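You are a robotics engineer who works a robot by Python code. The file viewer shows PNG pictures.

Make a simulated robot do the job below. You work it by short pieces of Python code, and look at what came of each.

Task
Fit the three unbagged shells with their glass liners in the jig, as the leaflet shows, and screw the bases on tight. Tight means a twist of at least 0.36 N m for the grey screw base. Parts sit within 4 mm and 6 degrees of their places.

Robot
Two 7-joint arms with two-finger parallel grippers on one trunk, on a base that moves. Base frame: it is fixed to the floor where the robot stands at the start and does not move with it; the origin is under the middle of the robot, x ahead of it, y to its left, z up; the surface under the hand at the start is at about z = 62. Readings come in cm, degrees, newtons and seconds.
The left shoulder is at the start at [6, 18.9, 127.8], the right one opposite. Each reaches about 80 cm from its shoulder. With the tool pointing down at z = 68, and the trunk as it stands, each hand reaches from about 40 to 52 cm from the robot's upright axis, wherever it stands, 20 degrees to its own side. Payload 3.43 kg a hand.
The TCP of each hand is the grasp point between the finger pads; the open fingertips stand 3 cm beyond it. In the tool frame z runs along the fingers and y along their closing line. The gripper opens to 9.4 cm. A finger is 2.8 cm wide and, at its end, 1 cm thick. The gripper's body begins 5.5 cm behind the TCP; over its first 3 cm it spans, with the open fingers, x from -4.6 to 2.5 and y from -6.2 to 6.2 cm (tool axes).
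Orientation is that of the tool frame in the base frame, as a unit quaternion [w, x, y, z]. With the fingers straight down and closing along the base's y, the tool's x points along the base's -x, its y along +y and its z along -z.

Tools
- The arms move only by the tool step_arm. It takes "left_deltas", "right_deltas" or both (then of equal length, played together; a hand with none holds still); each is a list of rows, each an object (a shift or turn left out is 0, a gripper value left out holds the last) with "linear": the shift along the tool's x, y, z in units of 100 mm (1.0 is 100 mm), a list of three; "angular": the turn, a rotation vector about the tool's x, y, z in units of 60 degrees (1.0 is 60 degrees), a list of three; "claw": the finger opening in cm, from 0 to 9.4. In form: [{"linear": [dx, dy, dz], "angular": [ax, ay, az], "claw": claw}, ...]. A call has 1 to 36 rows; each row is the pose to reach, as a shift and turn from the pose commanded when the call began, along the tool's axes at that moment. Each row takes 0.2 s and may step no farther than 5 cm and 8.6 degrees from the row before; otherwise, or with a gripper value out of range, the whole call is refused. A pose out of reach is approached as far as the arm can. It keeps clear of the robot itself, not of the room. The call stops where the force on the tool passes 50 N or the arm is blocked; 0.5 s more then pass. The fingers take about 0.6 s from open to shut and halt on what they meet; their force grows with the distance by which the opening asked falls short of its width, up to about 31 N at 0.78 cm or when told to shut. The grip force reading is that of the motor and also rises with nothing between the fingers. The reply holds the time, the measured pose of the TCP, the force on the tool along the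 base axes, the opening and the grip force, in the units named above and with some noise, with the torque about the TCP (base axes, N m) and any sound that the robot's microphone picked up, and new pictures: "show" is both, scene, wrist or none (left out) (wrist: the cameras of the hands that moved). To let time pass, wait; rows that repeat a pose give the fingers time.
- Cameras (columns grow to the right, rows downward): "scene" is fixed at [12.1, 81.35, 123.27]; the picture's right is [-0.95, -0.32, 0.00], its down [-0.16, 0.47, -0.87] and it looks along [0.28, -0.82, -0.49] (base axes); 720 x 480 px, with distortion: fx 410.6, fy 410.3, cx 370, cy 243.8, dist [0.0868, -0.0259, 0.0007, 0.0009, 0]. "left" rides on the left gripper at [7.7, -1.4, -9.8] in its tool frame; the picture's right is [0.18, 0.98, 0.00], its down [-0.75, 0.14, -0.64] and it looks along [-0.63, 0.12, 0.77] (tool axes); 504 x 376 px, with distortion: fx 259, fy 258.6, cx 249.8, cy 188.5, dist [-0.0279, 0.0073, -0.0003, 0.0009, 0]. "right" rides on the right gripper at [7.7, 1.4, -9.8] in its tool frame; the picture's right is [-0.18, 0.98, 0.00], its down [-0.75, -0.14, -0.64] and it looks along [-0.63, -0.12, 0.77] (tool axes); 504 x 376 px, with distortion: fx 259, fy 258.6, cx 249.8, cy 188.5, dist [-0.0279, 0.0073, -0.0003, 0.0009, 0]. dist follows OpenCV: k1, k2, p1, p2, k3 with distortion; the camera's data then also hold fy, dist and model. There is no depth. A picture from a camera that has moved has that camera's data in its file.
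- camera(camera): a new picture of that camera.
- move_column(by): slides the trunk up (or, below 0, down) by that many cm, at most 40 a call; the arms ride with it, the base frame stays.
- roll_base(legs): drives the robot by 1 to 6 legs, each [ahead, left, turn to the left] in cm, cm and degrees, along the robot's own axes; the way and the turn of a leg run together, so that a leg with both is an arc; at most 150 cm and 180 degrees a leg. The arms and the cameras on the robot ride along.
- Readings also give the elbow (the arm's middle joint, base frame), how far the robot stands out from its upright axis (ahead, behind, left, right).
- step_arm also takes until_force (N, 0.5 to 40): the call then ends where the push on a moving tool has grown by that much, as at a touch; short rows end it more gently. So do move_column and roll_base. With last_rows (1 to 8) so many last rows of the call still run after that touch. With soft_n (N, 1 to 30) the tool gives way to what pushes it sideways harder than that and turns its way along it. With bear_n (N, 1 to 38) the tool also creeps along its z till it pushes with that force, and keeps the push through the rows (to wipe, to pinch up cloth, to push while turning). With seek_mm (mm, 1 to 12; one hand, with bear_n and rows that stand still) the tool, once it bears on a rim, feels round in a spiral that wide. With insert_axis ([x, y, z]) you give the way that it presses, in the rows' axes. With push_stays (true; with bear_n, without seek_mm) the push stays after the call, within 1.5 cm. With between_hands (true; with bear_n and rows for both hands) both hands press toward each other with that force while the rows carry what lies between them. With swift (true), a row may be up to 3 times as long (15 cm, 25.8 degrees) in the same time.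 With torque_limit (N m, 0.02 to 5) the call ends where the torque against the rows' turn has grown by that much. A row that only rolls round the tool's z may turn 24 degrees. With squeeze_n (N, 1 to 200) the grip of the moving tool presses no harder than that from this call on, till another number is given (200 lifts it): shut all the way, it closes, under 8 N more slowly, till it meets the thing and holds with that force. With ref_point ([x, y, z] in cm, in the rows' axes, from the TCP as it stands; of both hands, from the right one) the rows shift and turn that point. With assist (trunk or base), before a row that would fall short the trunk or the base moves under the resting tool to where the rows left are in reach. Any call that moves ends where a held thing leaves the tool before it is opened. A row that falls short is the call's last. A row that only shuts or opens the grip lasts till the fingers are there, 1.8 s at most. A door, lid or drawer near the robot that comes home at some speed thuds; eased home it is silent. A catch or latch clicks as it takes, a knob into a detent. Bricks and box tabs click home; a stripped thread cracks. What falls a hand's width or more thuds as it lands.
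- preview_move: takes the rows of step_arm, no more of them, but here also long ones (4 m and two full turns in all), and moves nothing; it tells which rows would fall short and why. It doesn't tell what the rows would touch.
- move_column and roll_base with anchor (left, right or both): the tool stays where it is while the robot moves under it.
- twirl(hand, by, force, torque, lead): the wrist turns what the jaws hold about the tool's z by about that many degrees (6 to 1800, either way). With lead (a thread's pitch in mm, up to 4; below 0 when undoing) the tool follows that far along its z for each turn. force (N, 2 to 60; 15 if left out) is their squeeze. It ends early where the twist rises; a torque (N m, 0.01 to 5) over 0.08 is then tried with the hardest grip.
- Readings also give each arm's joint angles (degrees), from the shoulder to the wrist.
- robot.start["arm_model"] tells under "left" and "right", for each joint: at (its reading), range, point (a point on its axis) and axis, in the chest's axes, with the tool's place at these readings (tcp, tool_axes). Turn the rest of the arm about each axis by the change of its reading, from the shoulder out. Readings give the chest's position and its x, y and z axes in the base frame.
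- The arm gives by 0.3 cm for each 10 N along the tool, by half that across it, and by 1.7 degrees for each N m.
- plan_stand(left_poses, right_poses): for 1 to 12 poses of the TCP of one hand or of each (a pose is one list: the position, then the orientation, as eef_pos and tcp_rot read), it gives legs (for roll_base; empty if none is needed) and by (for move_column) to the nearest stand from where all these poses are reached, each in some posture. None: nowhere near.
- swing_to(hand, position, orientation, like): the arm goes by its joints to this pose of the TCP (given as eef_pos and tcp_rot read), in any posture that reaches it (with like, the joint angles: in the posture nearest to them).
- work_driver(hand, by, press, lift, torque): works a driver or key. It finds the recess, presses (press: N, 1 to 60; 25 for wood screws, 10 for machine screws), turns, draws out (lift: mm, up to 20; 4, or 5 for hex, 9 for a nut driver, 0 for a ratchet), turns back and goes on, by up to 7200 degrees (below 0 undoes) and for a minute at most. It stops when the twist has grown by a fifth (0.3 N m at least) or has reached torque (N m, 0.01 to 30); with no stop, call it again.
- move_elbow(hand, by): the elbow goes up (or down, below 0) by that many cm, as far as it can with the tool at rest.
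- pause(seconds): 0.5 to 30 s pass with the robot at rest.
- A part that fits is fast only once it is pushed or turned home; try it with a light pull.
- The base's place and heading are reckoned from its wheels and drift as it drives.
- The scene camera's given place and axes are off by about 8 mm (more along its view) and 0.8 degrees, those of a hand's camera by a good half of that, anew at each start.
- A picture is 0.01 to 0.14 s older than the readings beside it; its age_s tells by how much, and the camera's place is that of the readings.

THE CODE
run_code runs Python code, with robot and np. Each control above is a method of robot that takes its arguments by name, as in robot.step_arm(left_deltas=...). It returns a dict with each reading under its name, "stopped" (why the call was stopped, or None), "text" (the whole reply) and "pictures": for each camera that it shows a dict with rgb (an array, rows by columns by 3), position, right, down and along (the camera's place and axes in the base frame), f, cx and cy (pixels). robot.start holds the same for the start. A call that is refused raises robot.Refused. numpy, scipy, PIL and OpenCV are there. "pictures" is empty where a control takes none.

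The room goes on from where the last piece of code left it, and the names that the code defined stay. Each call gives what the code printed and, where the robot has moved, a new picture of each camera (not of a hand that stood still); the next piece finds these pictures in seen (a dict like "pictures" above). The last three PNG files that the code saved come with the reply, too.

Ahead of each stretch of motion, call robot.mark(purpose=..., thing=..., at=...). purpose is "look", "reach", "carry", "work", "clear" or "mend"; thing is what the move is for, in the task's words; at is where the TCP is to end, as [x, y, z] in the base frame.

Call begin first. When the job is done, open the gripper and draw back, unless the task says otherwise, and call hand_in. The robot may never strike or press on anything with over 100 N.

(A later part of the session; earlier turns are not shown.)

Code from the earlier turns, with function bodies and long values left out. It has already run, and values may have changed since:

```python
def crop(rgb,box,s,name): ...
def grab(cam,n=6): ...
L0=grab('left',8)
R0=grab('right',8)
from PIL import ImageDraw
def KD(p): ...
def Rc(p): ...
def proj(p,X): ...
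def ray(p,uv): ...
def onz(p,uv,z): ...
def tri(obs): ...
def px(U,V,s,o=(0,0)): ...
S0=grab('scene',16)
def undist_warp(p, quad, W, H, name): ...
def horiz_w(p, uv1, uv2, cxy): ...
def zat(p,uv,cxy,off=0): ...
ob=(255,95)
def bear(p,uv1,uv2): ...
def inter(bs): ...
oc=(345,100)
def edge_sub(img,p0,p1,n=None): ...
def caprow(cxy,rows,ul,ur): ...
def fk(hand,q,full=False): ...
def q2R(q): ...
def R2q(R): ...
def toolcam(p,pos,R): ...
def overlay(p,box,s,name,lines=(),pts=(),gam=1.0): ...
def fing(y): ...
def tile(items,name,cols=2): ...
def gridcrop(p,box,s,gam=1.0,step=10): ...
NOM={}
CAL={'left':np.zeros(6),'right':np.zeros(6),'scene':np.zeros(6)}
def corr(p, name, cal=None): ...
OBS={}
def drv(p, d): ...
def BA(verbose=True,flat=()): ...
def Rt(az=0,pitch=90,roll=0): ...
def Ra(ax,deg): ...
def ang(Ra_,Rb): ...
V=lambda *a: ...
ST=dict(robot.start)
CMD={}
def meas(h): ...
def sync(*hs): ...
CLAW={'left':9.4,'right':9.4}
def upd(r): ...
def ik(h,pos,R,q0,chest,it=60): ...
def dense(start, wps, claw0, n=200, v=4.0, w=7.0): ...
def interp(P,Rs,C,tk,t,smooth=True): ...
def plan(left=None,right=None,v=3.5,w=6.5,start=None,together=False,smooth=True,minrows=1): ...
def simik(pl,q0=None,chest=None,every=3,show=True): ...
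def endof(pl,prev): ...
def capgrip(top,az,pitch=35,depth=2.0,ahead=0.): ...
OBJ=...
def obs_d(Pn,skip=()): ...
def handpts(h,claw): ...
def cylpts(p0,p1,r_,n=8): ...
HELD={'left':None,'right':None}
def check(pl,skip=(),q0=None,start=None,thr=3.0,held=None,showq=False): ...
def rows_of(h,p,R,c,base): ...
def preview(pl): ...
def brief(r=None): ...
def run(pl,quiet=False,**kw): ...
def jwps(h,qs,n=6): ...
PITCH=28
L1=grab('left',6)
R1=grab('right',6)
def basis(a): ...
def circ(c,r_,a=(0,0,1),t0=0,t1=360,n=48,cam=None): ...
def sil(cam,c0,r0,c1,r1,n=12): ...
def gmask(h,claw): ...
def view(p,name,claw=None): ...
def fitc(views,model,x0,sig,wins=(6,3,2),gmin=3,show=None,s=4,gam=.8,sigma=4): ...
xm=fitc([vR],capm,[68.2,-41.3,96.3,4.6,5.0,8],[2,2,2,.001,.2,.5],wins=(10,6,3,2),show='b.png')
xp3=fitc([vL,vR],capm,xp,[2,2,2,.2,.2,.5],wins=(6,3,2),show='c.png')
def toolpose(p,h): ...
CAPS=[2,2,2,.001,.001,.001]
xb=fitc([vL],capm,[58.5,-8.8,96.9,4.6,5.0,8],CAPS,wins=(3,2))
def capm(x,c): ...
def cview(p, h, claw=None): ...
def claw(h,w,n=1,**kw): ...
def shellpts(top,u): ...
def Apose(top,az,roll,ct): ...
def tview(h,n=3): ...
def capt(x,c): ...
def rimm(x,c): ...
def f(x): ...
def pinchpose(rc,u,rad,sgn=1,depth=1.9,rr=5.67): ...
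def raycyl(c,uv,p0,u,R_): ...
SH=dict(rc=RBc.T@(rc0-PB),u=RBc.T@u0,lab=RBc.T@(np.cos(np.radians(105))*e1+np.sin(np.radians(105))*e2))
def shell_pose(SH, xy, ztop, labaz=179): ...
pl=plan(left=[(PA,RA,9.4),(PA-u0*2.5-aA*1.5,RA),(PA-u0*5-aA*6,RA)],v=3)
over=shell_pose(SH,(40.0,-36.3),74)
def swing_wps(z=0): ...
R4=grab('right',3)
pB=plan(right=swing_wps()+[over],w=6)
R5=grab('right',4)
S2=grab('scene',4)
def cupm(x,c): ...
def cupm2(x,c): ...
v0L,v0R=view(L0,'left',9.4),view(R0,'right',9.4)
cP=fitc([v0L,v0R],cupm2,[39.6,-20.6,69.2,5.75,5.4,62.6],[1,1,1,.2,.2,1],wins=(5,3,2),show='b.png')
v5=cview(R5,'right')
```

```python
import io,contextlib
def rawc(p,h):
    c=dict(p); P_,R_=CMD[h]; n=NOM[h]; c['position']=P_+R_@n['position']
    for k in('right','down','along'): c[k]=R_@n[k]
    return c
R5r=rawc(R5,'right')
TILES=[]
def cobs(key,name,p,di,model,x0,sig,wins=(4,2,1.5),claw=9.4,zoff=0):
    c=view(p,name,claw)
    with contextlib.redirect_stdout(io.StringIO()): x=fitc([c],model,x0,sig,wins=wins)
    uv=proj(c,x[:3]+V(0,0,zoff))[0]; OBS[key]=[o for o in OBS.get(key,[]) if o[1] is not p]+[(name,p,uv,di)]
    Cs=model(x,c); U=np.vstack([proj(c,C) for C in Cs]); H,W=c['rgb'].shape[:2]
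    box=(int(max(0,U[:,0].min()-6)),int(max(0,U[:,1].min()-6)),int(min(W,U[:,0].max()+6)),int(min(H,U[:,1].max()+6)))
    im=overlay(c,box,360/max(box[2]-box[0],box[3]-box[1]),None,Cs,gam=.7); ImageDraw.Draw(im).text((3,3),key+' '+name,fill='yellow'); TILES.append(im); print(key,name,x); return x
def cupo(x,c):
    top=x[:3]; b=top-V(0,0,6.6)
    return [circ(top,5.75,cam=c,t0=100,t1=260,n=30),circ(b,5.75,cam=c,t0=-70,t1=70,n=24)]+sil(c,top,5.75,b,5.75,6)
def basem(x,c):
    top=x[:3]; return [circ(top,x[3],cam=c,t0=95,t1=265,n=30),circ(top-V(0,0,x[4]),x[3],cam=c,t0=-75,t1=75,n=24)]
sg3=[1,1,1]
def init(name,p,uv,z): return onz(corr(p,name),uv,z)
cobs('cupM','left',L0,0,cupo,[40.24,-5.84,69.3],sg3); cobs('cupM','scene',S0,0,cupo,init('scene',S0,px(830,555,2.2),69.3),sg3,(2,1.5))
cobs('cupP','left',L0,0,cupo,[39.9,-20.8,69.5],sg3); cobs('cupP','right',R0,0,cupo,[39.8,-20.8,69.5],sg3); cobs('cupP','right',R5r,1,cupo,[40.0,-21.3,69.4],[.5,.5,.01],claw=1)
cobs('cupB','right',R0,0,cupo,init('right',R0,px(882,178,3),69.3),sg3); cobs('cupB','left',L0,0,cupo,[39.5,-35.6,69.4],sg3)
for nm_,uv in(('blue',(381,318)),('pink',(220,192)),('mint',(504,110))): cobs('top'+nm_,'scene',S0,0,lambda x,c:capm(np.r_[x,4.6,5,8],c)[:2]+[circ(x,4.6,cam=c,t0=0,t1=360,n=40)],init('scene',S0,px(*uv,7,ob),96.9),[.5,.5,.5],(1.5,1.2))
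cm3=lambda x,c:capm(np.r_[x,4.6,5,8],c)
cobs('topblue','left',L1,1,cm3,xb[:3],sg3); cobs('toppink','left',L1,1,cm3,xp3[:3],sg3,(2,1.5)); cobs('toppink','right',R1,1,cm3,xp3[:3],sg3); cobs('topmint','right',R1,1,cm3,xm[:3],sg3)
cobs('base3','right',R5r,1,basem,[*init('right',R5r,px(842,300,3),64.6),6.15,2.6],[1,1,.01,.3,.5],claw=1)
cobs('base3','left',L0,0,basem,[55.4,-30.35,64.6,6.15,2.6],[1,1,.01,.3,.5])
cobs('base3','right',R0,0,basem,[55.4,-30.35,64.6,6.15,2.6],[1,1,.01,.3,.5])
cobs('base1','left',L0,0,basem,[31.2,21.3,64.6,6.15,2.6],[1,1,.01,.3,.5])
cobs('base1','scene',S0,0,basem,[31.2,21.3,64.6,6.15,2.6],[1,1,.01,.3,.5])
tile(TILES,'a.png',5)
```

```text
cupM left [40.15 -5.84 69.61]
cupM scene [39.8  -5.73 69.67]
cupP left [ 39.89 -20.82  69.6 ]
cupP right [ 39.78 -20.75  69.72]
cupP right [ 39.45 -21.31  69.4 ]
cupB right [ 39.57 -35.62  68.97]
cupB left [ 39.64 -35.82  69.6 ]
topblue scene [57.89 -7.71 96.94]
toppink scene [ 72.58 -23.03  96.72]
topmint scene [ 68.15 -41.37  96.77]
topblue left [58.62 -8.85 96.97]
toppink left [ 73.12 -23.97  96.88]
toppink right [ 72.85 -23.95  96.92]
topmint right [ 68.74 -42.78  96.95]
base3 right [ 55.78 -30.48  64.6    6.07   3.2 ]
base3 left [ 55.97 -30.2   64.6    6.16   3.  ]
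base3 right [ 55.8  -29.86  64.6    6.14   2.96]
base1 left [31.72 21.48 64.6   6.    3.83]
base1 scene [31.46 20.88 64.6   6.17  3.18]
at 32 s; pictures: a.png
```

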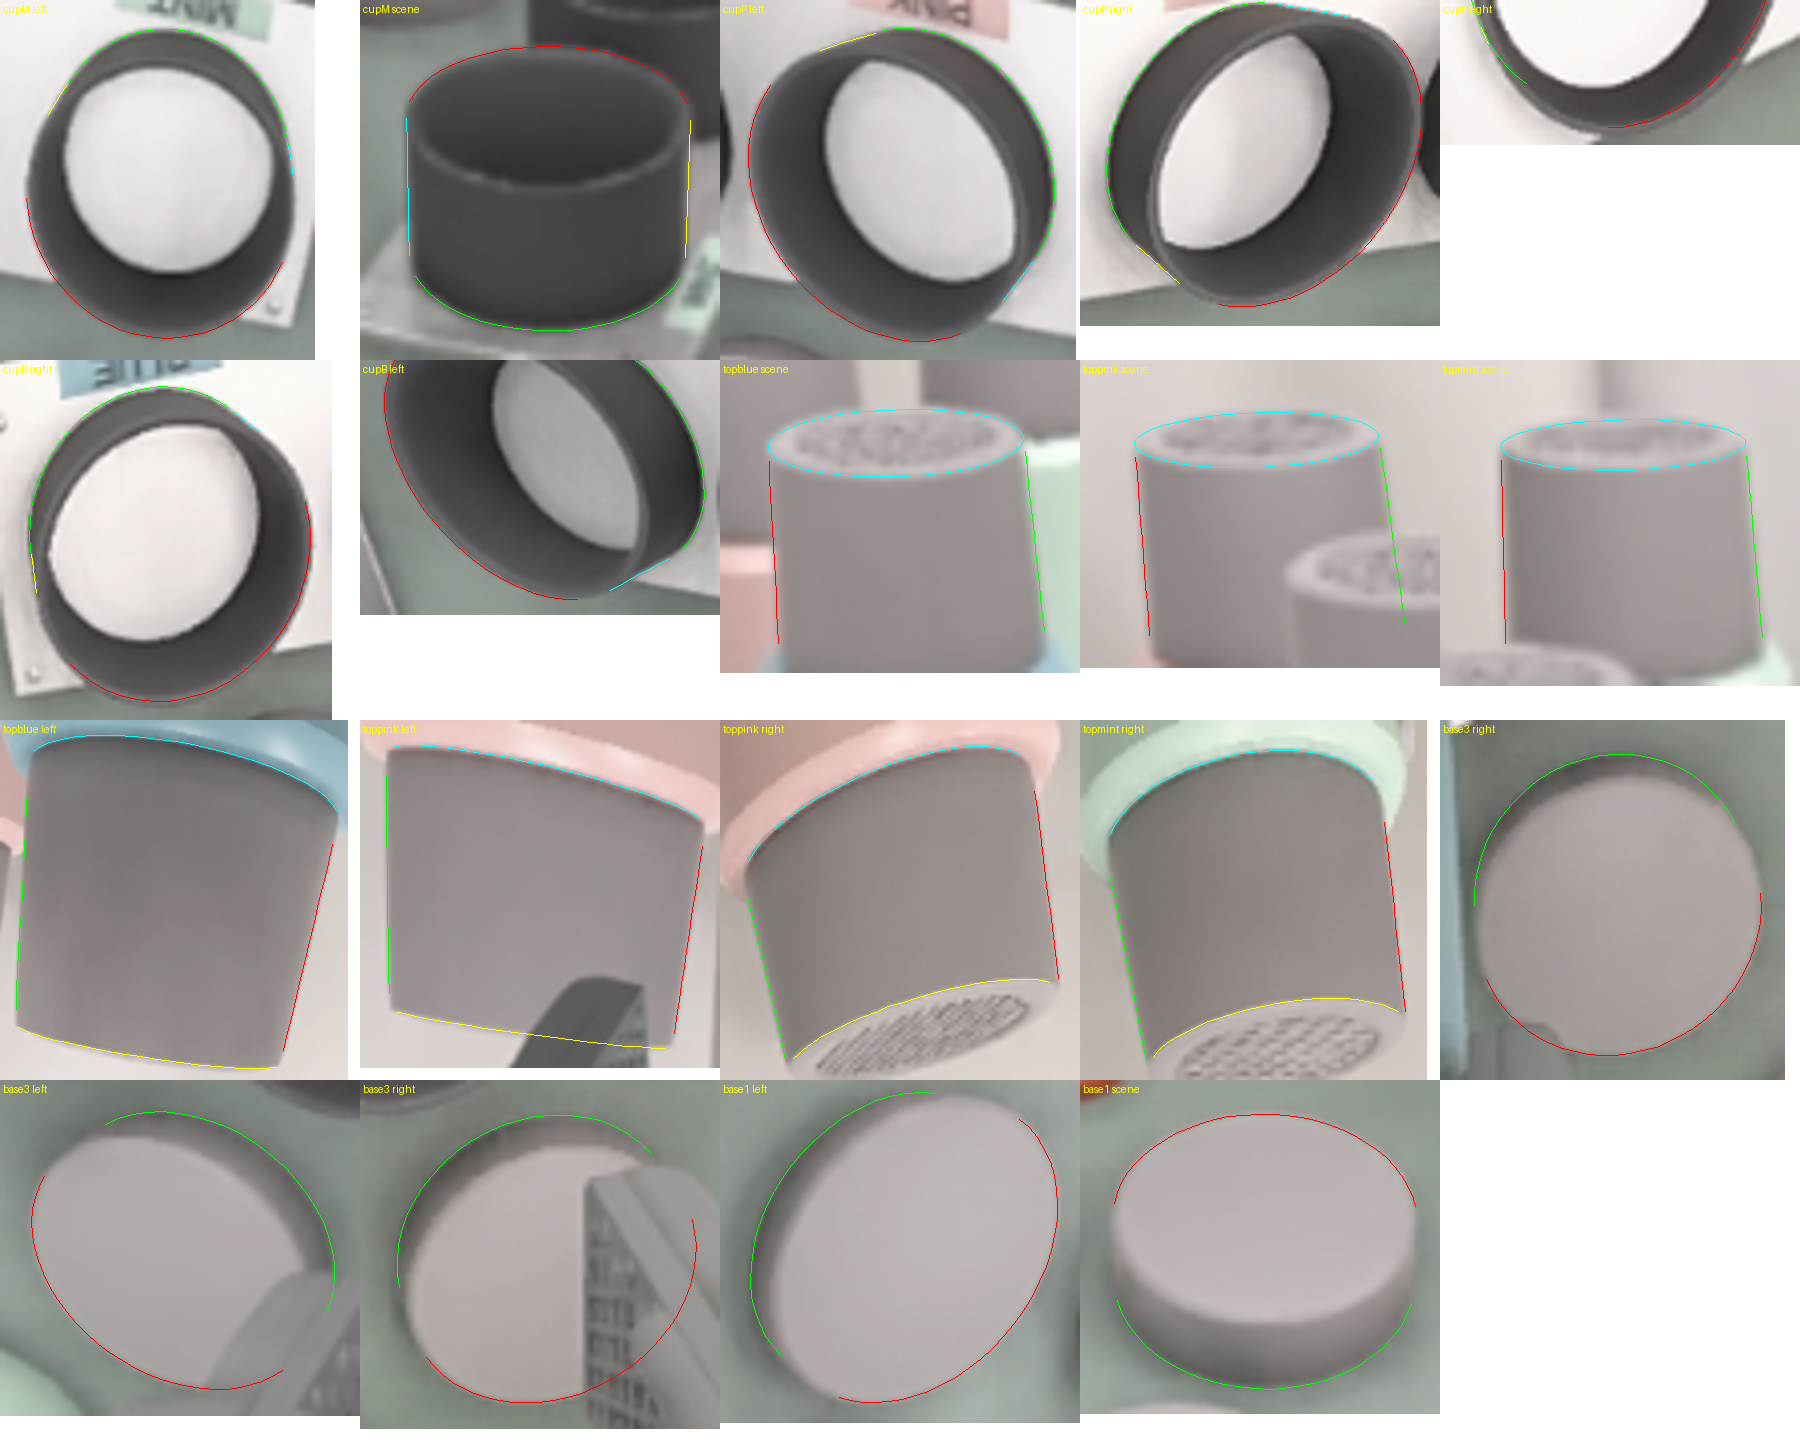

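```python
TILES.clear()
def cupi(x,c):
    top=x[:3]; return [circ(top,5.3,cam=c,t0=-85,t1=85,n=30),circ(top-V(0,0,6.6),5.3,cam=c,t0=100,t1=260,n=30),circ(top,5.75,cam=c,t0=70,t1=290,n=40)]
cobs('cupP','right',R5r,1,cupi,[39.95,-21.35,69.6],[.5,.5,.01],(2,1.5),claw=1)
cobs('cupP','right',R0,0,cupi,[39.8,-20.8,69.6],[.5,.5,.01],(2,1.5))
cobs('cupB','right',R0,0,cupi,[39.4,-35.6,69.6],[.5,.5,.01],(2,1.5))
cobs('cupM','left',L0,0,cupi,[40.15,-5.84,69.6],[.5,.5,.01],(2,1.5))
tile(TILES,'a.png',4)
OBS['base3']=[o for o in OBS['base3'] if o[0]!='scene']
OBS.pop('pad_far'); 
OBS['leaf_foot']=[('left',L0,px(724,552,3),0),('right',R5r,px(1330,288,3),1)]
OBS['leaf_tr']=[('scene',S0,px(572,403,2.2),0),('left',L1,px(1000,277,3),1)]
OBS['liner2']=[('scene',S0,px(262,108,9,oc),0),('right',R1,px(403,244,3),1)]
OBS['pinkpiv']=[('left',L1,px(324,84,3),1),('right',R5r,px(1081,586,3),1)]
cal,g_,d_,X_=BA(True,flat=[('jigc_fl','jigc_nl','jigc_nr'),('ring1','ring2'),('base1','base3'),('cupM','cupP','cupB'),('topblue','toppink','topmint'),('liner2','linermouth')])
```

```text
cupP right [ 39.77 -21.33  69.6 ]
cupP right [ 39.8  -20.73  69.6 ]
cupB right [ 39.17 -35.77  69.6 ]
cupM left [40.19 -5.83 69.6 ]
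cost 22.69960885957944
left [ 0.62 -0.26 -0.31  0.06  0.1   0.3 ]
right [0.28 0.06 0.38 0.1  0.35 0.38]
scene [-0.29  0.31 -0.39  0.6   0.24  0.24]
t1 [1.37 4.77 2.98]
t2 [-1.37  4.77  2.98]
b1 [ 2.44  3.9  -6.44]
b2 [ 2.44  2.14 -6.44]
c1 [ 2.36  4.68 -5.58]
c2 [ 2.36  4.68 -7.43]
drive [[ 0.    0.    0.  ]
 [-0.05  0.49 -0.04]]
gask_L [43.81 11.17 63.26] [[0.2, 0.1], [-0.0, 0.2]]
jigc_fl [46.39  1.49 63.28] [[-0.1, -0.3], [0.1, -0.1]]
jigc_nl [32.27  1.6  63.29] [[-0.5, 0.7], [-0.2, -0.3]]
jigc_nr [ 31.63 -42.89  63.28] [[0.4, -0.6], [0.2, 0.1]]
rackc [ 64.08 -50.46  63.06] [[0.2, 0.2], [-0.1, 0.5], [0.0, -0.3]]
ring1 [45.35 23.9  63.47] [[0.4, 0.5], [-0.2, 0.4]]
ring2 [43.45 36.96 63.46] [[0.2, -0.1], [0.2, 0.4]]
base1 [31.46 21.15 65.32] [[-0.3, -0.6], [0.1, -0.5], [-0.3, 0.2]]
base3 [ 55.42 -29.95  65.32] [[-0.1, 0.0], [0.3, -0.1], [-0.1, 0.1]]
linermouth [ 30.62 -56.22  94.65] [[0.4, 0.1], [0.0, 0.1]]
cupM [39.93 -5.88 69.98] [[-0.4, -0.0], [-0.0, -0.2]]
cupP [ 39.63 -20.8   69.98] [[-0.0, -0.1], [0.3, 0.1], [-0.2, -0.1]]
cupB [ 39.24 -35.72  69.97] [[-0.1, -0.9], [0.3, 1.3]]
topblue [58.11 -8.4  96.92] [[0.0, 0.1], [-0.0, -0.0]]
toppink [ 72.62 -23.46  96.91] [[-0.0, -0.2], [0.0, 0.7], [-0.2, -0.3]]
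topmint [ 68.53 -42.3   96.92] [[-0.3, -0.2], [-0.1, -0.4]]
leaf_foot [70.13  0.76 63.24] [[0.0, 0.2], [-0.1, -0.1]]
leaf_tr [66.92  1.69 88.44] [[0.0, 0.0], [-0.0, 0.0]]
liner2 [ 57.26 -56.46  94.65] [[0.0, 0.0], [0.0, 0.0]]
pinkpiv [ 66.29 -23.17  86.04] [[-0.1, -0.2], [0.4, 0.2]]
at 32 s; pictures: a.png
```

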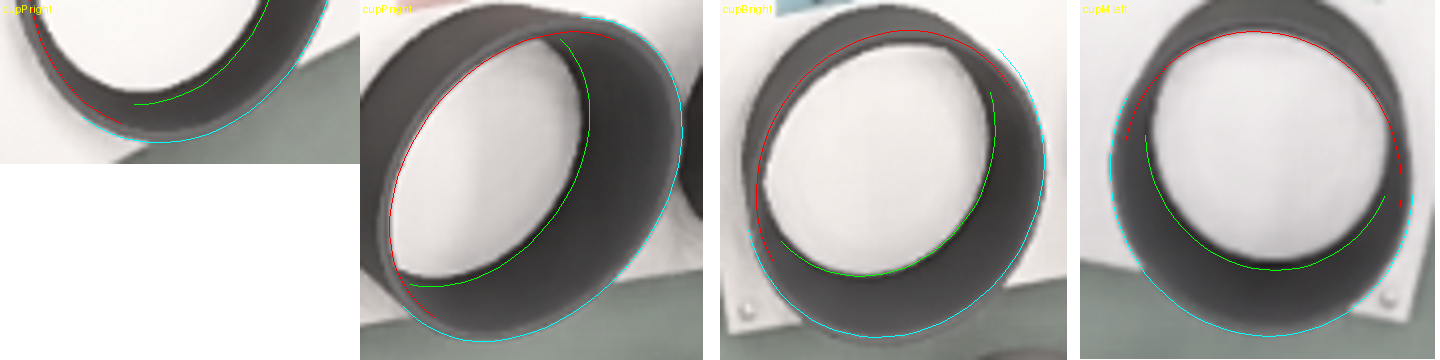

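```python
cobs('cupB','right',R0,0,cupo,[39.5,-35.7,69.6],[1,1,.01],(2,1.5))
def BA2(): 
    cal,g_,d_,X_=BA(False,flat=[('jigc_fl','jigc_nl','jigc_nr'),('ring1','ring2'),('base1','base3'),('cupM','cupP','cupB'),('topblue','toppink','topmint'),('liner2','linermouth')]); print(cal,g_['t1'],d_,[(k,X_[k]) for k in('cupM','cupP','cupB','jigc_nl','linermouth')]); return cal,d_,X_
cal,d_,X_=BA2()
def sview(p):
    # scene picture brought into the present odometry frame
    return drv(view(p,'scene'),-DR)
DR=d_[1].copy(); CAL['scene']=cal['scene']
for h in('left','right'): CAL[h]=(CAL[h]+cal[h])/2
def shellm(x,c):
    rc=x[:3]; u=V(x[3]/34.3,x[4]/34.3,1); u/=np.linalg.norm(u); top=rc-u*34.3
    if c['name']=='scene': return sil(c,top+u*.5,4.625,top+u*7,4.95)+[circ(top,4.6,u,cam=c,t0=-70,t1=70,n=20)]+sil(c,top+u*9.5,5.95,top+u*14,5.95)
    return sil(c,rc-u*.5,5.95,rc-u*11,5.95)+[circ(rc,5.95,u,cam=c,t0=-45,t1=45,n=30),circ(rc+u*x[5],x[6],u,cam=c,t0=-45,t1=45,n=30)]
PB,RBc=CMD['right']; x0=[*(PB+RBc@SH['rc']),0,0,.6,5.55]
v5=cview(R5,'right'); vS2=sview(S2)
xs=fitc([v5,vS2],shellm,x0,[.5,.5,.5,1,1,.3,.3],wins=(4,3,2),show='a.png')
print('cap at',xs[:2]-xs[3:5])
print('pivot',raycyl(vS2,px(318,538,5,(340,60)),V(*(xs[:2]-xs[3:5]*.7),0),V(0,0,1),6.4))
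```

```text
cupB right [ 39.54 -35.69  69.6 ]
{'left': array([ 0.62, -0.27, -0.32,  0.02,  0.14,  0.27]), 'right': array([0.27, 0.06, 0.37, 0.1 , 0.36, 0.38]), 'scene': array([-0.29,  0.29, -0.4 ,  0.59,  0.24,  0.24])} [1.37 4.78 2.98] [[ 0.    0.    0.  ]
 [-0.03  0.5  -0.04]] [('cupM', array([39.94, -5.86, 70.03])), ('cupP', array([ 39.64, -20.79,  70.03])), ('cupB', array([ 39.39, -35.68,  70.03])), ('jigc_nl', array([32.29,  1.61, 63.31])), ('linermouth', array([ 30.61, -56.23,  94.65]))]
fit [ 40.   -36.19 108.57   0.98   0.51   0.48   5.49] n 118 med 0.26 px
cap at [ 39.02 -36.71]
pivot (array([ 39.65, -30.16,  85.35]), array([0.05, 1.  , 0.  ]), np.float64(85.34754800084725))
at 32 s; pictures: a.png
```

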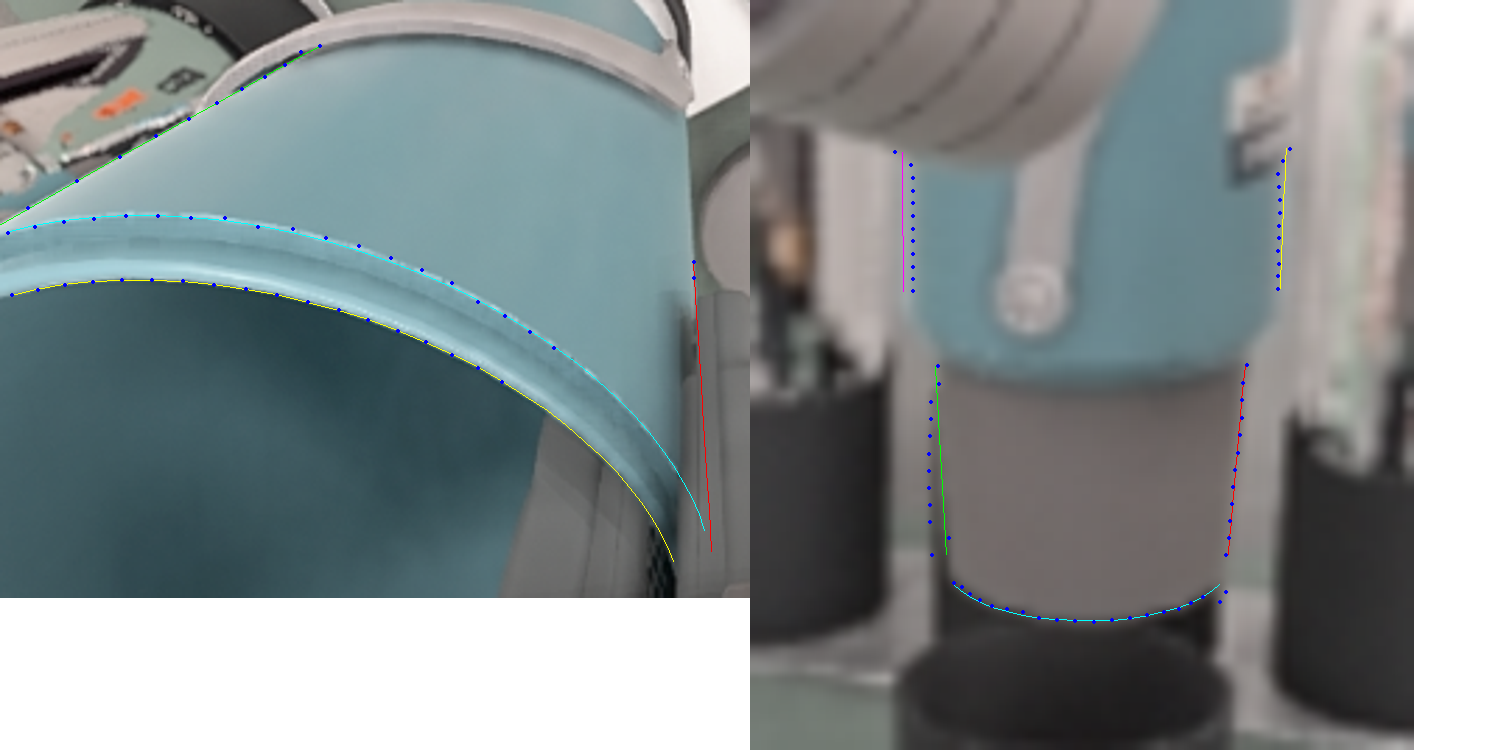

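```python
CUP={'mint':V(39.97,-6.35),'pink':V(39.67,-21.28),'blue':V(39.40,-36.2)}
def setSH(h,xs,labaz):
    P_,R_=CMD[h]; u=V(xs[3]/34.3,xs[4]/34.3,1); u/=np.linalg.norm(u)
    return dict(rc=R_.T@(xs[:3]-P_),u=R_.T@u,lab=R_.T@V(np.cos(np.radians(labaz)),np.sin(np.radians(labaz)),0))
SH=setSH('right',xs+[0,0,0,.05,0,0,0],177.5)
w1=shell_pose(SH,CUP['blue'],71.5); w2=shell_pose(SH,CUP['blue'],65.0)
TOP={'pink':V(72.95,-23.93,96.92),'mint':V(68.7,-42.8,96.92)}
azP=-16; aP=Ra('z',azP)@V(1,0,0); gP,RgP=capgrip(TOP['pink'],azP,PITCH,1.6,0)
qn=np.array(ST['left_joint angles']); qP=ik('left',gP-6*aP,RgP,[-16,35,55,65,0,-40,0],np.array(ST['chest position']))[0]; print(qP)
wa=[(V(47,8,110),Rt(-25,12,45)),(V(55,-11,104),Rt(-17,26,5)),(gP-6*aP+V(0,0,.3),RgP)]
pl=plan(left=wa,right=[w1,w2],v=3.5); check(pl,skip=('cupB',),showq=4); preview(pl)
```

```text
[-16.42  51.3   47.56  51.98   0.74 -32.75  -0.49]
left 0 [ 43.  17. 111.] [ 58.  41.  45.  70. -96. -92. 110.] 0.0 0.0
right 0 [ 42. -31. 106.] [-17.  36.   1. 115.   0.  28.  33.] 0.0 0.0
left 4 [ 43.  17. 111.] [ 58.  37.  49.  67. -99. -89.  82.] 0.0 0.0
right 4 [ 41. -31. 106.] [-18.  36.   2. 116.   1.  26.  33.] 0.0 0.0
left 8 [ 44.  17. 111.] [  57.   31.   55.   66. -100.  -84.   53.] 0.0 0.0
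right 8 [ 41. -31. 105.] [-18.  36.   3. 116.   1.  24.  32.] 0.0 0.0
left 12 [ 44.  16. 111.] [ 56.  24.  61.  66. -97. -80.  28.] 0.0 0.0
right 12 [ 41. -31. 104.] [-18.  36.   3. 117.   1.  22.  31.] 0.0 0.0
left 16 [ 44.  15. 111.] [ 54.  19.  67.  67. -93. -77.   9.] 0.0 0.0
right 16 [ 41. -31. 104.] [-18.  37.   4. 117.   1.  20.  31.] 0.0 0.0
left 20 [ 45.  14. 111.] [ 52.  15.  71.  68. -88. -74.  -5.] 0.0 0.0
right 20 [ 41. -31. 103.] [-18.  38.   4. 116.   1.  19.  31.] 0.0 0.0
left 24 [ 45.  12. 111.] [ 50.  12.  75.  69. -83. -73. -15.] 0.0 0.0
right 24 [ 41. -31. 102.] [-18.  39.   5. 116.   1.  18.  31.] 0.0 0.0
left 28 [ 46.  10. 110.] [ 47.  10.  77.  71. -78. -72. -21.] 0.0 0.0
right 28 [ 41. -31. 101.] [-18.  40.   5. 116.   1.  17.  31.] 0.0 0.0
left 32 [ 47.   8. 110.] [ 43.   9.  78.  73. -73. -71. -25.] 0.0 0.0
right 32 [ 41. -31. 101.] [-18.  41.   5. 115.   2.  16.  31.] 0.0 0.0
left 36 [ 48.   4. 109.] [ 34.   8.  77.  79. -62. -67. -23.] 0.0 0.0
right 36 [ 41. -31. 100.] [-18.  42.   6. 115.   2.  16.  31.] 0.0 0.0
left 40 [ 51.  -3. 107.] [ 15.   8.  75.  83. -37. -58. -10.] 0.0 0.0
right 40 [ 41. -31.  99.] [-18.  43.   6. 114.   2.  15.  31.] 0.0 0.0
left 44 [ 55. -11. 104.] [ -2.  16.  71.  76. -18. -48.   1.] 0.0 0.0
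right 44 [ 41. -31.  99.] [-18.  44.   6. 114.   2.  14.  30.] 0.0 0.0
left 48 [ 60. -17. 101.] [-12.  31.  64.  62.  -6. -39.   1.] 0.0 0.0
right 48 [ 41. -31.  98.] [-18.  45.   7. 113.   2.  13.  30.] 0.0 0.0
left 52 [ 65. -22.  98.] [-16.  49.  53.  47.   1. -31.  -1.] 0.0 0.0
right 52 [ 41. -31.  97.] [-18.  46.   7. 113.   2.  12.  30.] 0.0 0.0
rows 53 ikerr {'left': [0.0, 0.0], 'right': [0.0, 0.0]} near {('right', 'held', 'table'): (2.6, 52), ('left', 'hand', 'pink'): (2.1, 52)}
PREVIEW every row is in reach
at 32 s; pictures: scene
```

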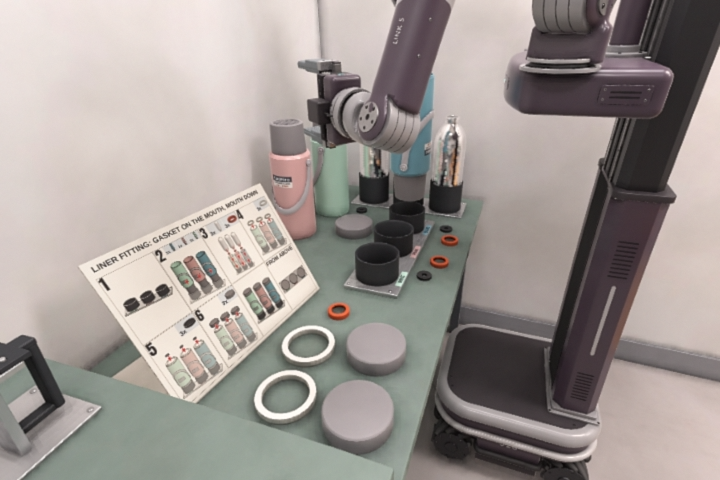

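```python
wa=[(V(47,5,109),Rt(-27,15,-50)),(V(55,-11,103.5),Rt(-18,25,-12)),(gP-6*aP+V(0,0,.3),RgP)]
pl=plan(left=wa,right=[w1,w2],v=3.5); check(pl,skip=('cupB',),showq=4); preview(pl)
run(pl)
```

```text
left 0 [ 43.  17. 111.] [ 58.  40.  46.  72. -95. -91. 110.] 0.0 0.0
right 0 [ 42. -31. 106.] [-18.  36.   1. 115.   0.  28.  33.] 0.0 0.0
left 4 [ 45.  10. 110.] [ 49.  24.  57.  83. -83. -78.  80.] 0.0 0.0
right 4 [ 41. -31. 104.] [-18.  37.   3. 117.   1.  22.  31.] 0.0 0.0
left 8 [ 48.   2. 108.] [ 30.  13.  67.  89. -58. -66.  51.] 0.0 0.0
right 8 [ 41. -31. 102.] [-18.  39.   5. 116.   1.  18.  31.] 0.0 0.0
left 12 [ 54. -10. 104.] [  1.  16.  72.  78. -23. -52.  21.] 0.0 0.0
right 12 [ 41. -31. 100.] [-18.  42.   6. 115.   2.  16.  31.] 0.0 0.0
left 16 [ 62. -19. 100.] [-14.  38.  61.  55.  -3. -37.   3.] 0.0 0.0
right 16 [ 41. -31.  98.] [-18.  45.   7. 113.   2.  13.  30.] 0.0 0.0
left 18 [ 65. -22.  98.] [-16.  49.  54.  46.   1. -30.  -1.] 0.0 0.0
right 18 [ 41. -31.  97.] [-18.  46.   7. 113.   2.  12.  30.] 0.0 0.0
rows 19 ikerr {'left': [0.0, 0.0], 'right': [0.0, 0.0]} near {('left', 'hand', 'pink'): (2.1, 18), ('right', 'held', 'table'): (2.6, 18)}
PREVIEW every row is in reach
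t 37.3 stopped None
  left [ 65.28 -21.47  98.3 ] dcmd [0.03 0.25 0.08] 0.3deg F [-0.6, -0.1, 0.5] T [-0.01, -0.03, 0.02] w 9.4 0.1 q [-16, 48, 52, 50, -1, -32, 1]
  right [ 40.82 -30.59  97.23] dcmd [-0.06  0.2  -0.03] 0.3deg F [-0.2, 0.4, 0.4] T [0.12, -0.07, 0.06] w 0.85 31.0 q [-18, 45, 8, 113, 2, 12, 30]
  > left joints allow a turn about the tool's z of: [170.0, -170.0]
  > right joints allow a turn about the tool's z of: [140.0, -200.0]
at 37 s; pictures: scene, right, left
```

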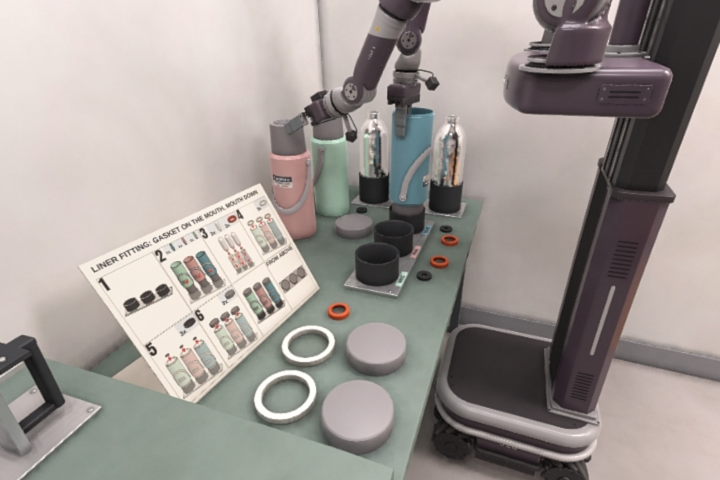

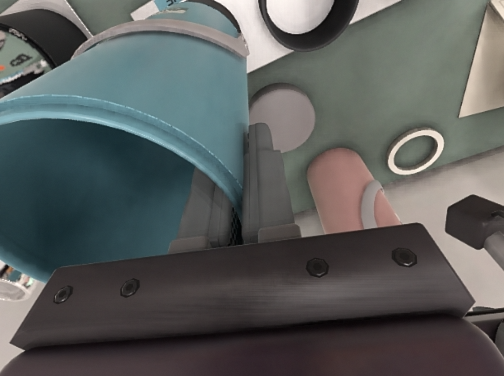

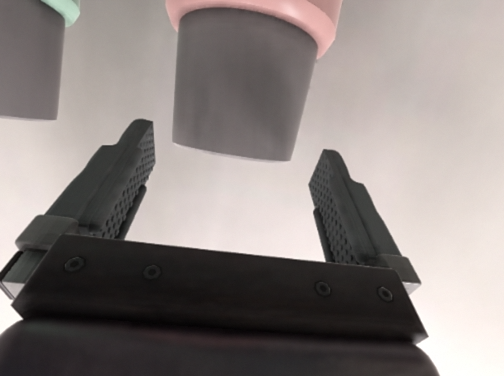

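```python
def down(h,d,f=4,step=.3,vec=(0,0,-1),**kw):
    p,R=CMD[h]; n=int(np.ceil(d/step)); P_=p+np.outer(np.linspace(0,d,n+1)[1:],vec)
    return run({h:(P_,np.array([R]*n),np.full(n,CLAW[h]))},until_force=f,**kw)
r=down('right',3.2,4,.3); print(r['text'])
print('cap face z',(meas('right')[0]+CMD['right'][1]@(SH['rc']-SH['u']*34.3)))
S3=grab('scene',4); crop(S3['rgb'],(360,90,460,250),7,'a.png')
```

```text
t 39.4 stopped stopped in row 8 (right hand): the force on the tool changed by as much as was asked; the commanded pose now lies on the row's line, as far along as the tool got
  left [ 65.26 -21.48  98.31] dcmd [0.01 0.24 0.09] 0.2deg F [-0.3, -0.2, 0.1] T [0.0, -0.02, 0.0] w 9.4 0.0 q [-16, 48, 52, 50, -1, -32, 1]
  right [ 40.85 -30.7   95.71] dcmd [-0.03  0.09  1.65] 0.3deg F [0.6, 0.3, -0.5] T [0.08, -0.09, 0.03] w 0.85 31.6 q [-18, 47, 9, 112, 2, 10, 30]
  > right joints allow a turn about the tool's z of: [140.0, -200.0]
  > stopped in row 8 (right hand): the force on the tool changed by as much as was asked; the commanded pose now lies on the row's line, as far along as the tool got
clock: 39.4
left_eef_pos: [65.26, -21.48, 98.31]
left_tcp_rot: [0.51, 0.118, 0.849, -0.073]
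left_wrist_force: [-0.3, -0.2, 0.1]
left_torque: [0.0, -0.02, 0.0]
left_width: 9.4
left_grasp_force: 0.0
left_joint angles: [-15.7, 47.9, 52.5, 49.6, -0.7, -32.1, 0.7]
left_elbow: [31.76, -11.92, 129.36]
right_eef_pos: [40.85, -30.7, 95.71]
right_tcp_rot: [0.014, 0.125, 0.992, 0.012]
right_wrist_force: [0.6, 0.3, -0.5]
right_torque: [0.08, -0.09, 0.03]
right_width: 0.85
right_grasp_force: 31.6
right_joint angles: [-18.4, 47.2, 8.8, 111.7, 2.5, 10.2, 30.3]
right_elbow: [31.31, -34.08, 142.05]
right joints allow a turn about the tool's z of: [140.0, -200.0]
trunk travel left (down, up): [-82.5, 16.5]
robot x, y, heading: [0.04, -23.65, 0.2]
stands out: [70.0, 23.0, 27.0, 27.2]
chest position: [0.24, -23.49, 125.38]
chest axes: [[1.0, -0.0009, -0.0023], [0.0009, 1.0, 0.0], [0.0023, 0.0, 1.0]]
stopped in row 8 (right hand): the force on the tool changed by as much as was asked; the commanded pose now lies on the row's line, as far along as the tool got
cap face z [ 39.42 -35.97  63.42]
at 39 s; pictures: scene, right, a.png
```

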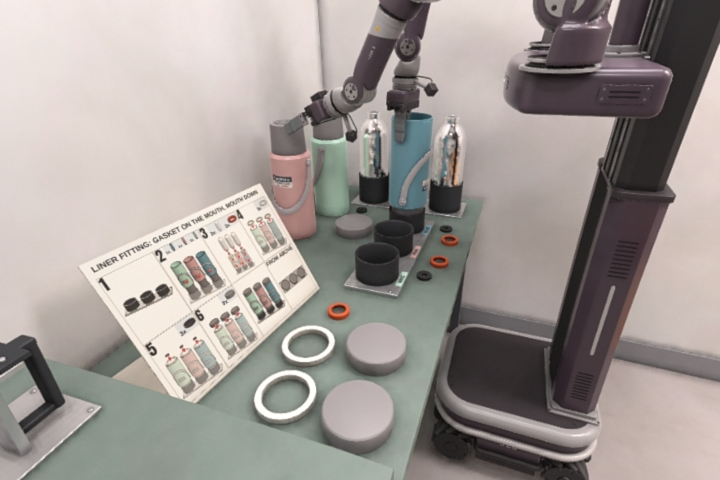

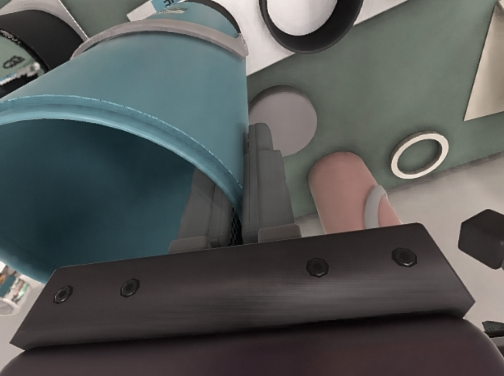

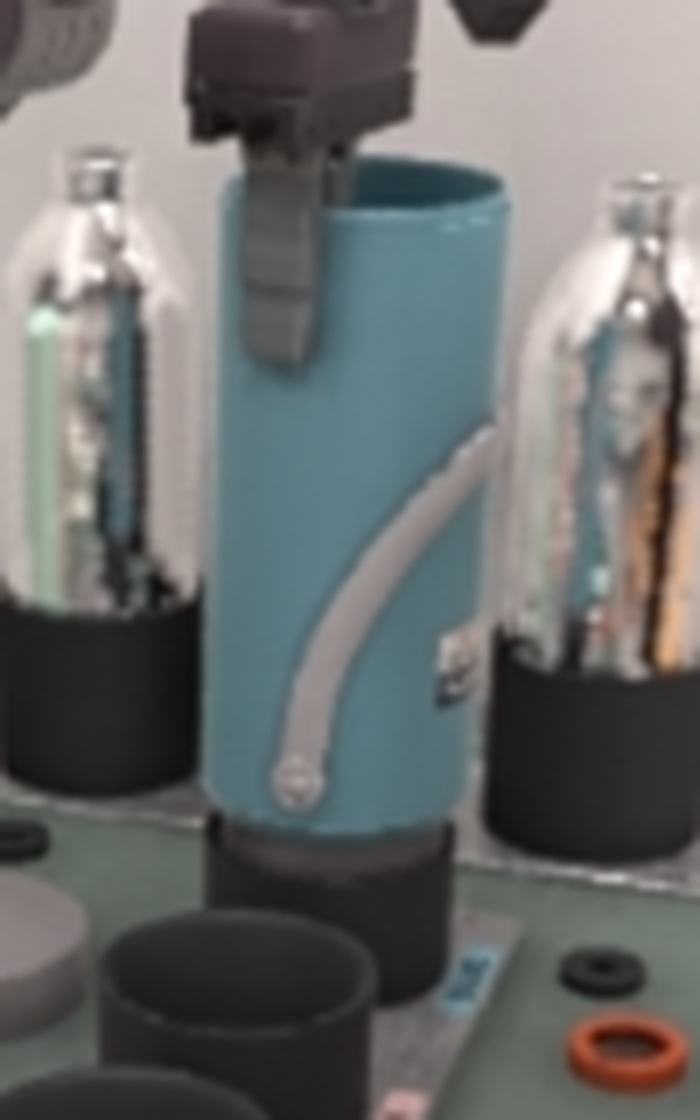

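```python
p,R=CMD['right']
r=run({'right':(np.array([p]*5),np.array([R]*5),np.zeros(5))},bear_n=6); print(meas('right')[0]+R@(SH['rc']-SH['u']*34.3))
```

```text
t 40.6 stopped None
  left [ 65.25 -21.45  98.3 ] dcmd [0.   0.27 0.08] 0.3deg F [-0.1, 1.0, 0.1] T [-0.01, 0.01, 0.02] w 9.4 0.0 q [-16, 48, 52, 50, -1, -32, 1]
  right [ 40.85 -30.7   95.71] dcmd [0. 0. 0.] 0.0deg F [0.3, 2.1, 4.2] T [0.07, 0.04, -0.02] w 0.85 31.2 q [-18, 47, 9, 112, 3, 10, 30]
  > left_mean force: [0.01, 0.09, -0.01]
  > right_mean force: [0.72, 1.83, 5.4]
  > right joints allow a turn about the tool's z of: [140.0, -200.0]
[ 39.42 -35.97  63.42]
at 41 s; pictures: scene
```

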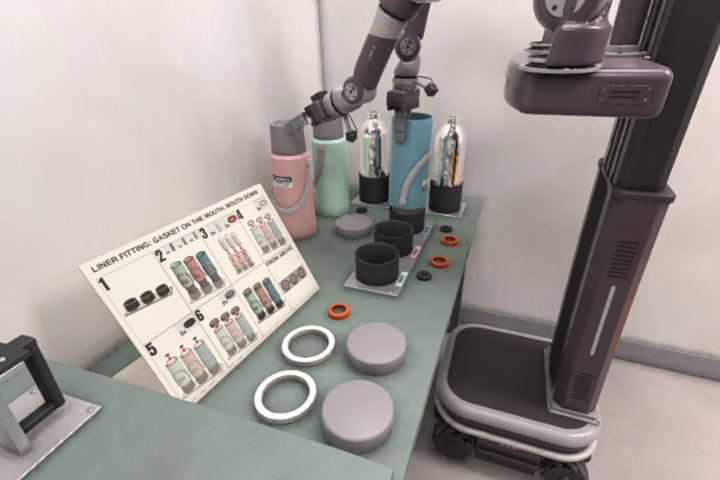

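```python
L6=grab('left',3); xp=fitc([cview(L6,'left')],capm,[*TOP['pink'],4.6,5,8],CAPS,wins=(5,3,2))
CT=V(-.6,0,2.76)
gP=xp[:3]-RgP@CT
HELD['right']=None; OBJ['blueJ']=[(*CUP['blue'],6.4,70,98.2)]
p,R=CMD['right']
robot.mark(purpose='clear',thing='blue shell',at=(p+V(0,0,12)).tolist())
run(plan(right=[(p,R,2.8)]),quiet=True)
robot.mark(purpose='reach',thing='pink shell cap',at=gP.tolist())
pl=plan(right=[(p+V(0,0,7),R),(p+V(0,-3,13),R,4.5)],left=[(gP-1.6*aP,RgP)],v=3); run(pl)
L7=grab('left',3); xp2=fitc([cview(L7,'left')],capm,xp,CAPS,wins=(5,3,2),show='a.png')
R6=grab('right',4); crop(R6['rgb'],(0,0,504,376),2.5,'b.png')
```

```text
fit [ 73.09 -24.15  96.9    4.6    5.     8.  ] n 68 med 0.12 px
t 44.4 stopped None
  left [ 68.83 -22.84  97.69] dcmd [-0.11  0.12  0.03] 0.2deg F [-1.0, 0.3, 0.0] T [0.02, 0.04, 0.0] w 9.4 0.0 q [-16, 58, 44, 41, 0, -25, 1]
  right [ 40.91 -33.71 108.65] dcmd [ 0.06 -0.01 -0.06] 0.2deg F [0.4, -0.2, 0.3] T [-0.03, 0.0, -0.01] w 4.51 0.0 q [-14, 28, 3, 119, 1, 27, 27]
  > left joints allow a turn about the tool's z of: [170.0, -170.0]
  > right joints allow a turn about the tool's z of: [140.0, -200.0]
fit [ 73.05 -24.1   96.93   4.6    5.     8.  ] n 54 med 0.15 px
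at 44 s; pictures: scene, right, left, a.png, b.png
```

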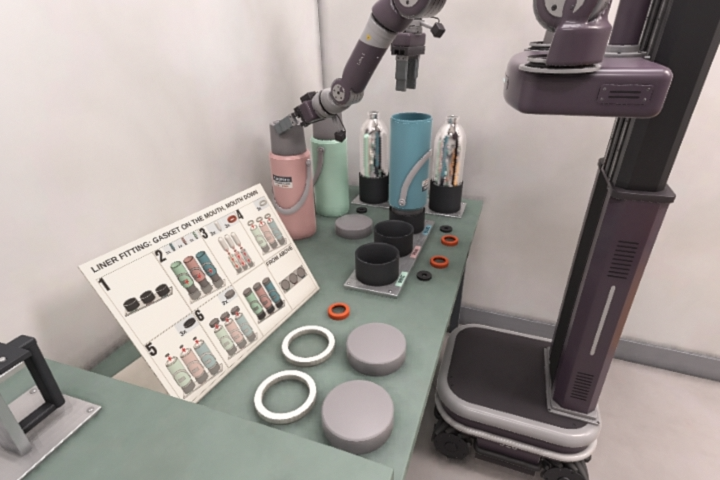

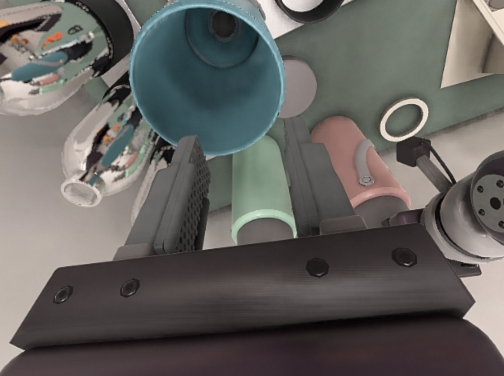

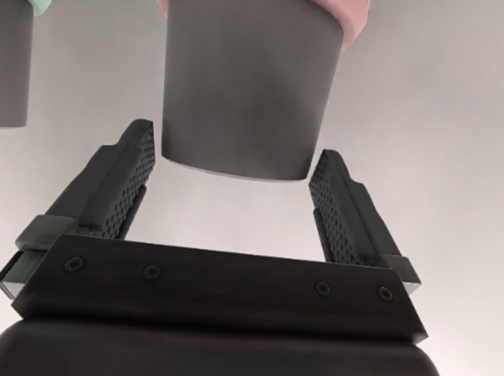

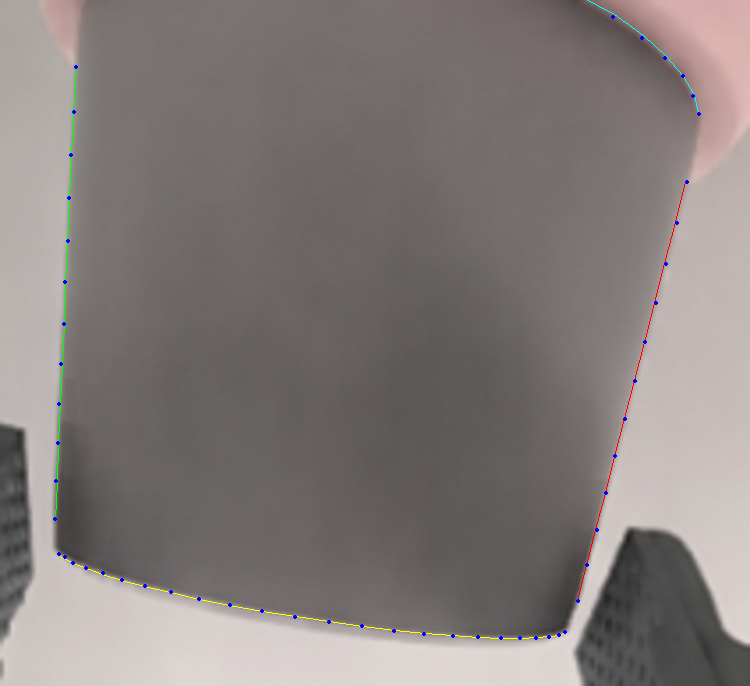

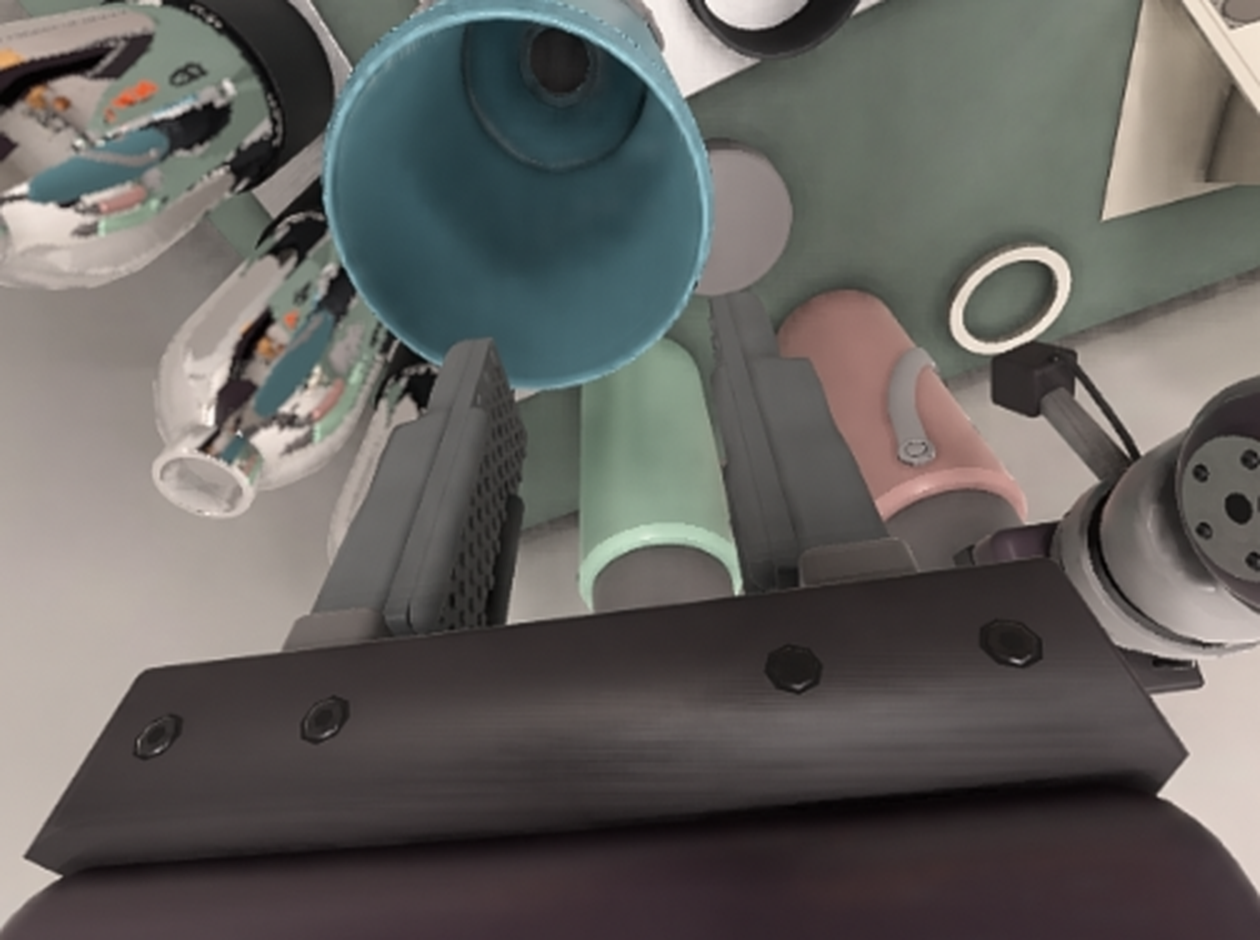

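```python
def rimtop(x,c): return [circ(x[:3],5.95,cam=c,t0=-60,t1=60,n=30),circ(x[:3]+V(0,0,.5),5.78,cam=c,t0=110,t1=250,n=30),circ(x[:3]+V(0,0,.5),5.5,cam=c,t0=-60,t1=60,n=30)]
v6=cview(R6,'right'); xr=fitc([v6],rimtop,[*CUP['blue'],97.6],[1,1,.5],wins=(4,2,1.5),show='b.png')
gP=xp2[:3]-RgP@CT+aP*.15
run(plan(left=[(gP,RgP)],v=.9),quiet=True); claw('left',0,1)
ut=RgP.T@V(0,0,-1)
x5=fitc([tview('left')],capt,[*CT,0,0],[1,1,1,5,5],wins=(5,3,2),show='a.png')
```

```text
fit [ 39.52 -36.14  97.24] n 58 med 0.48 px
t 46.2 stopped None
  left [ 70.52 -23.19  97.74] dcmd [-0.06  0.2   0.04] 0.2deg F [0.0, 0.4, 0.3] T [0.01, 0.0, 0.04] w 9.3 30.8 q [-16, 62, 40, 38, 0, -22, 0]
  right [ 40.84 -33.82 108.62] dcmd [-0.01 -0.12 -0.09] 0.2deg F [0.6, 0.2, 0.1] T [-0.01, 0.02, 0.0] w 4.51 0.0 q [-14, 28, 3, 119, 1, 27, 27]
  > left_mean force: [0.02, 0.61, 0.19]
  > right_mean force: [0.46, -0.11, 0.12]
  > left joints allow a turn about the tool's z of: [170.0, -170.0]
fit [-0.61 -0.08  2.69 -1.26 -0.54] n 38 med 0.08 px
at 46 s; pictures: scene, left, b.png, a.png
```

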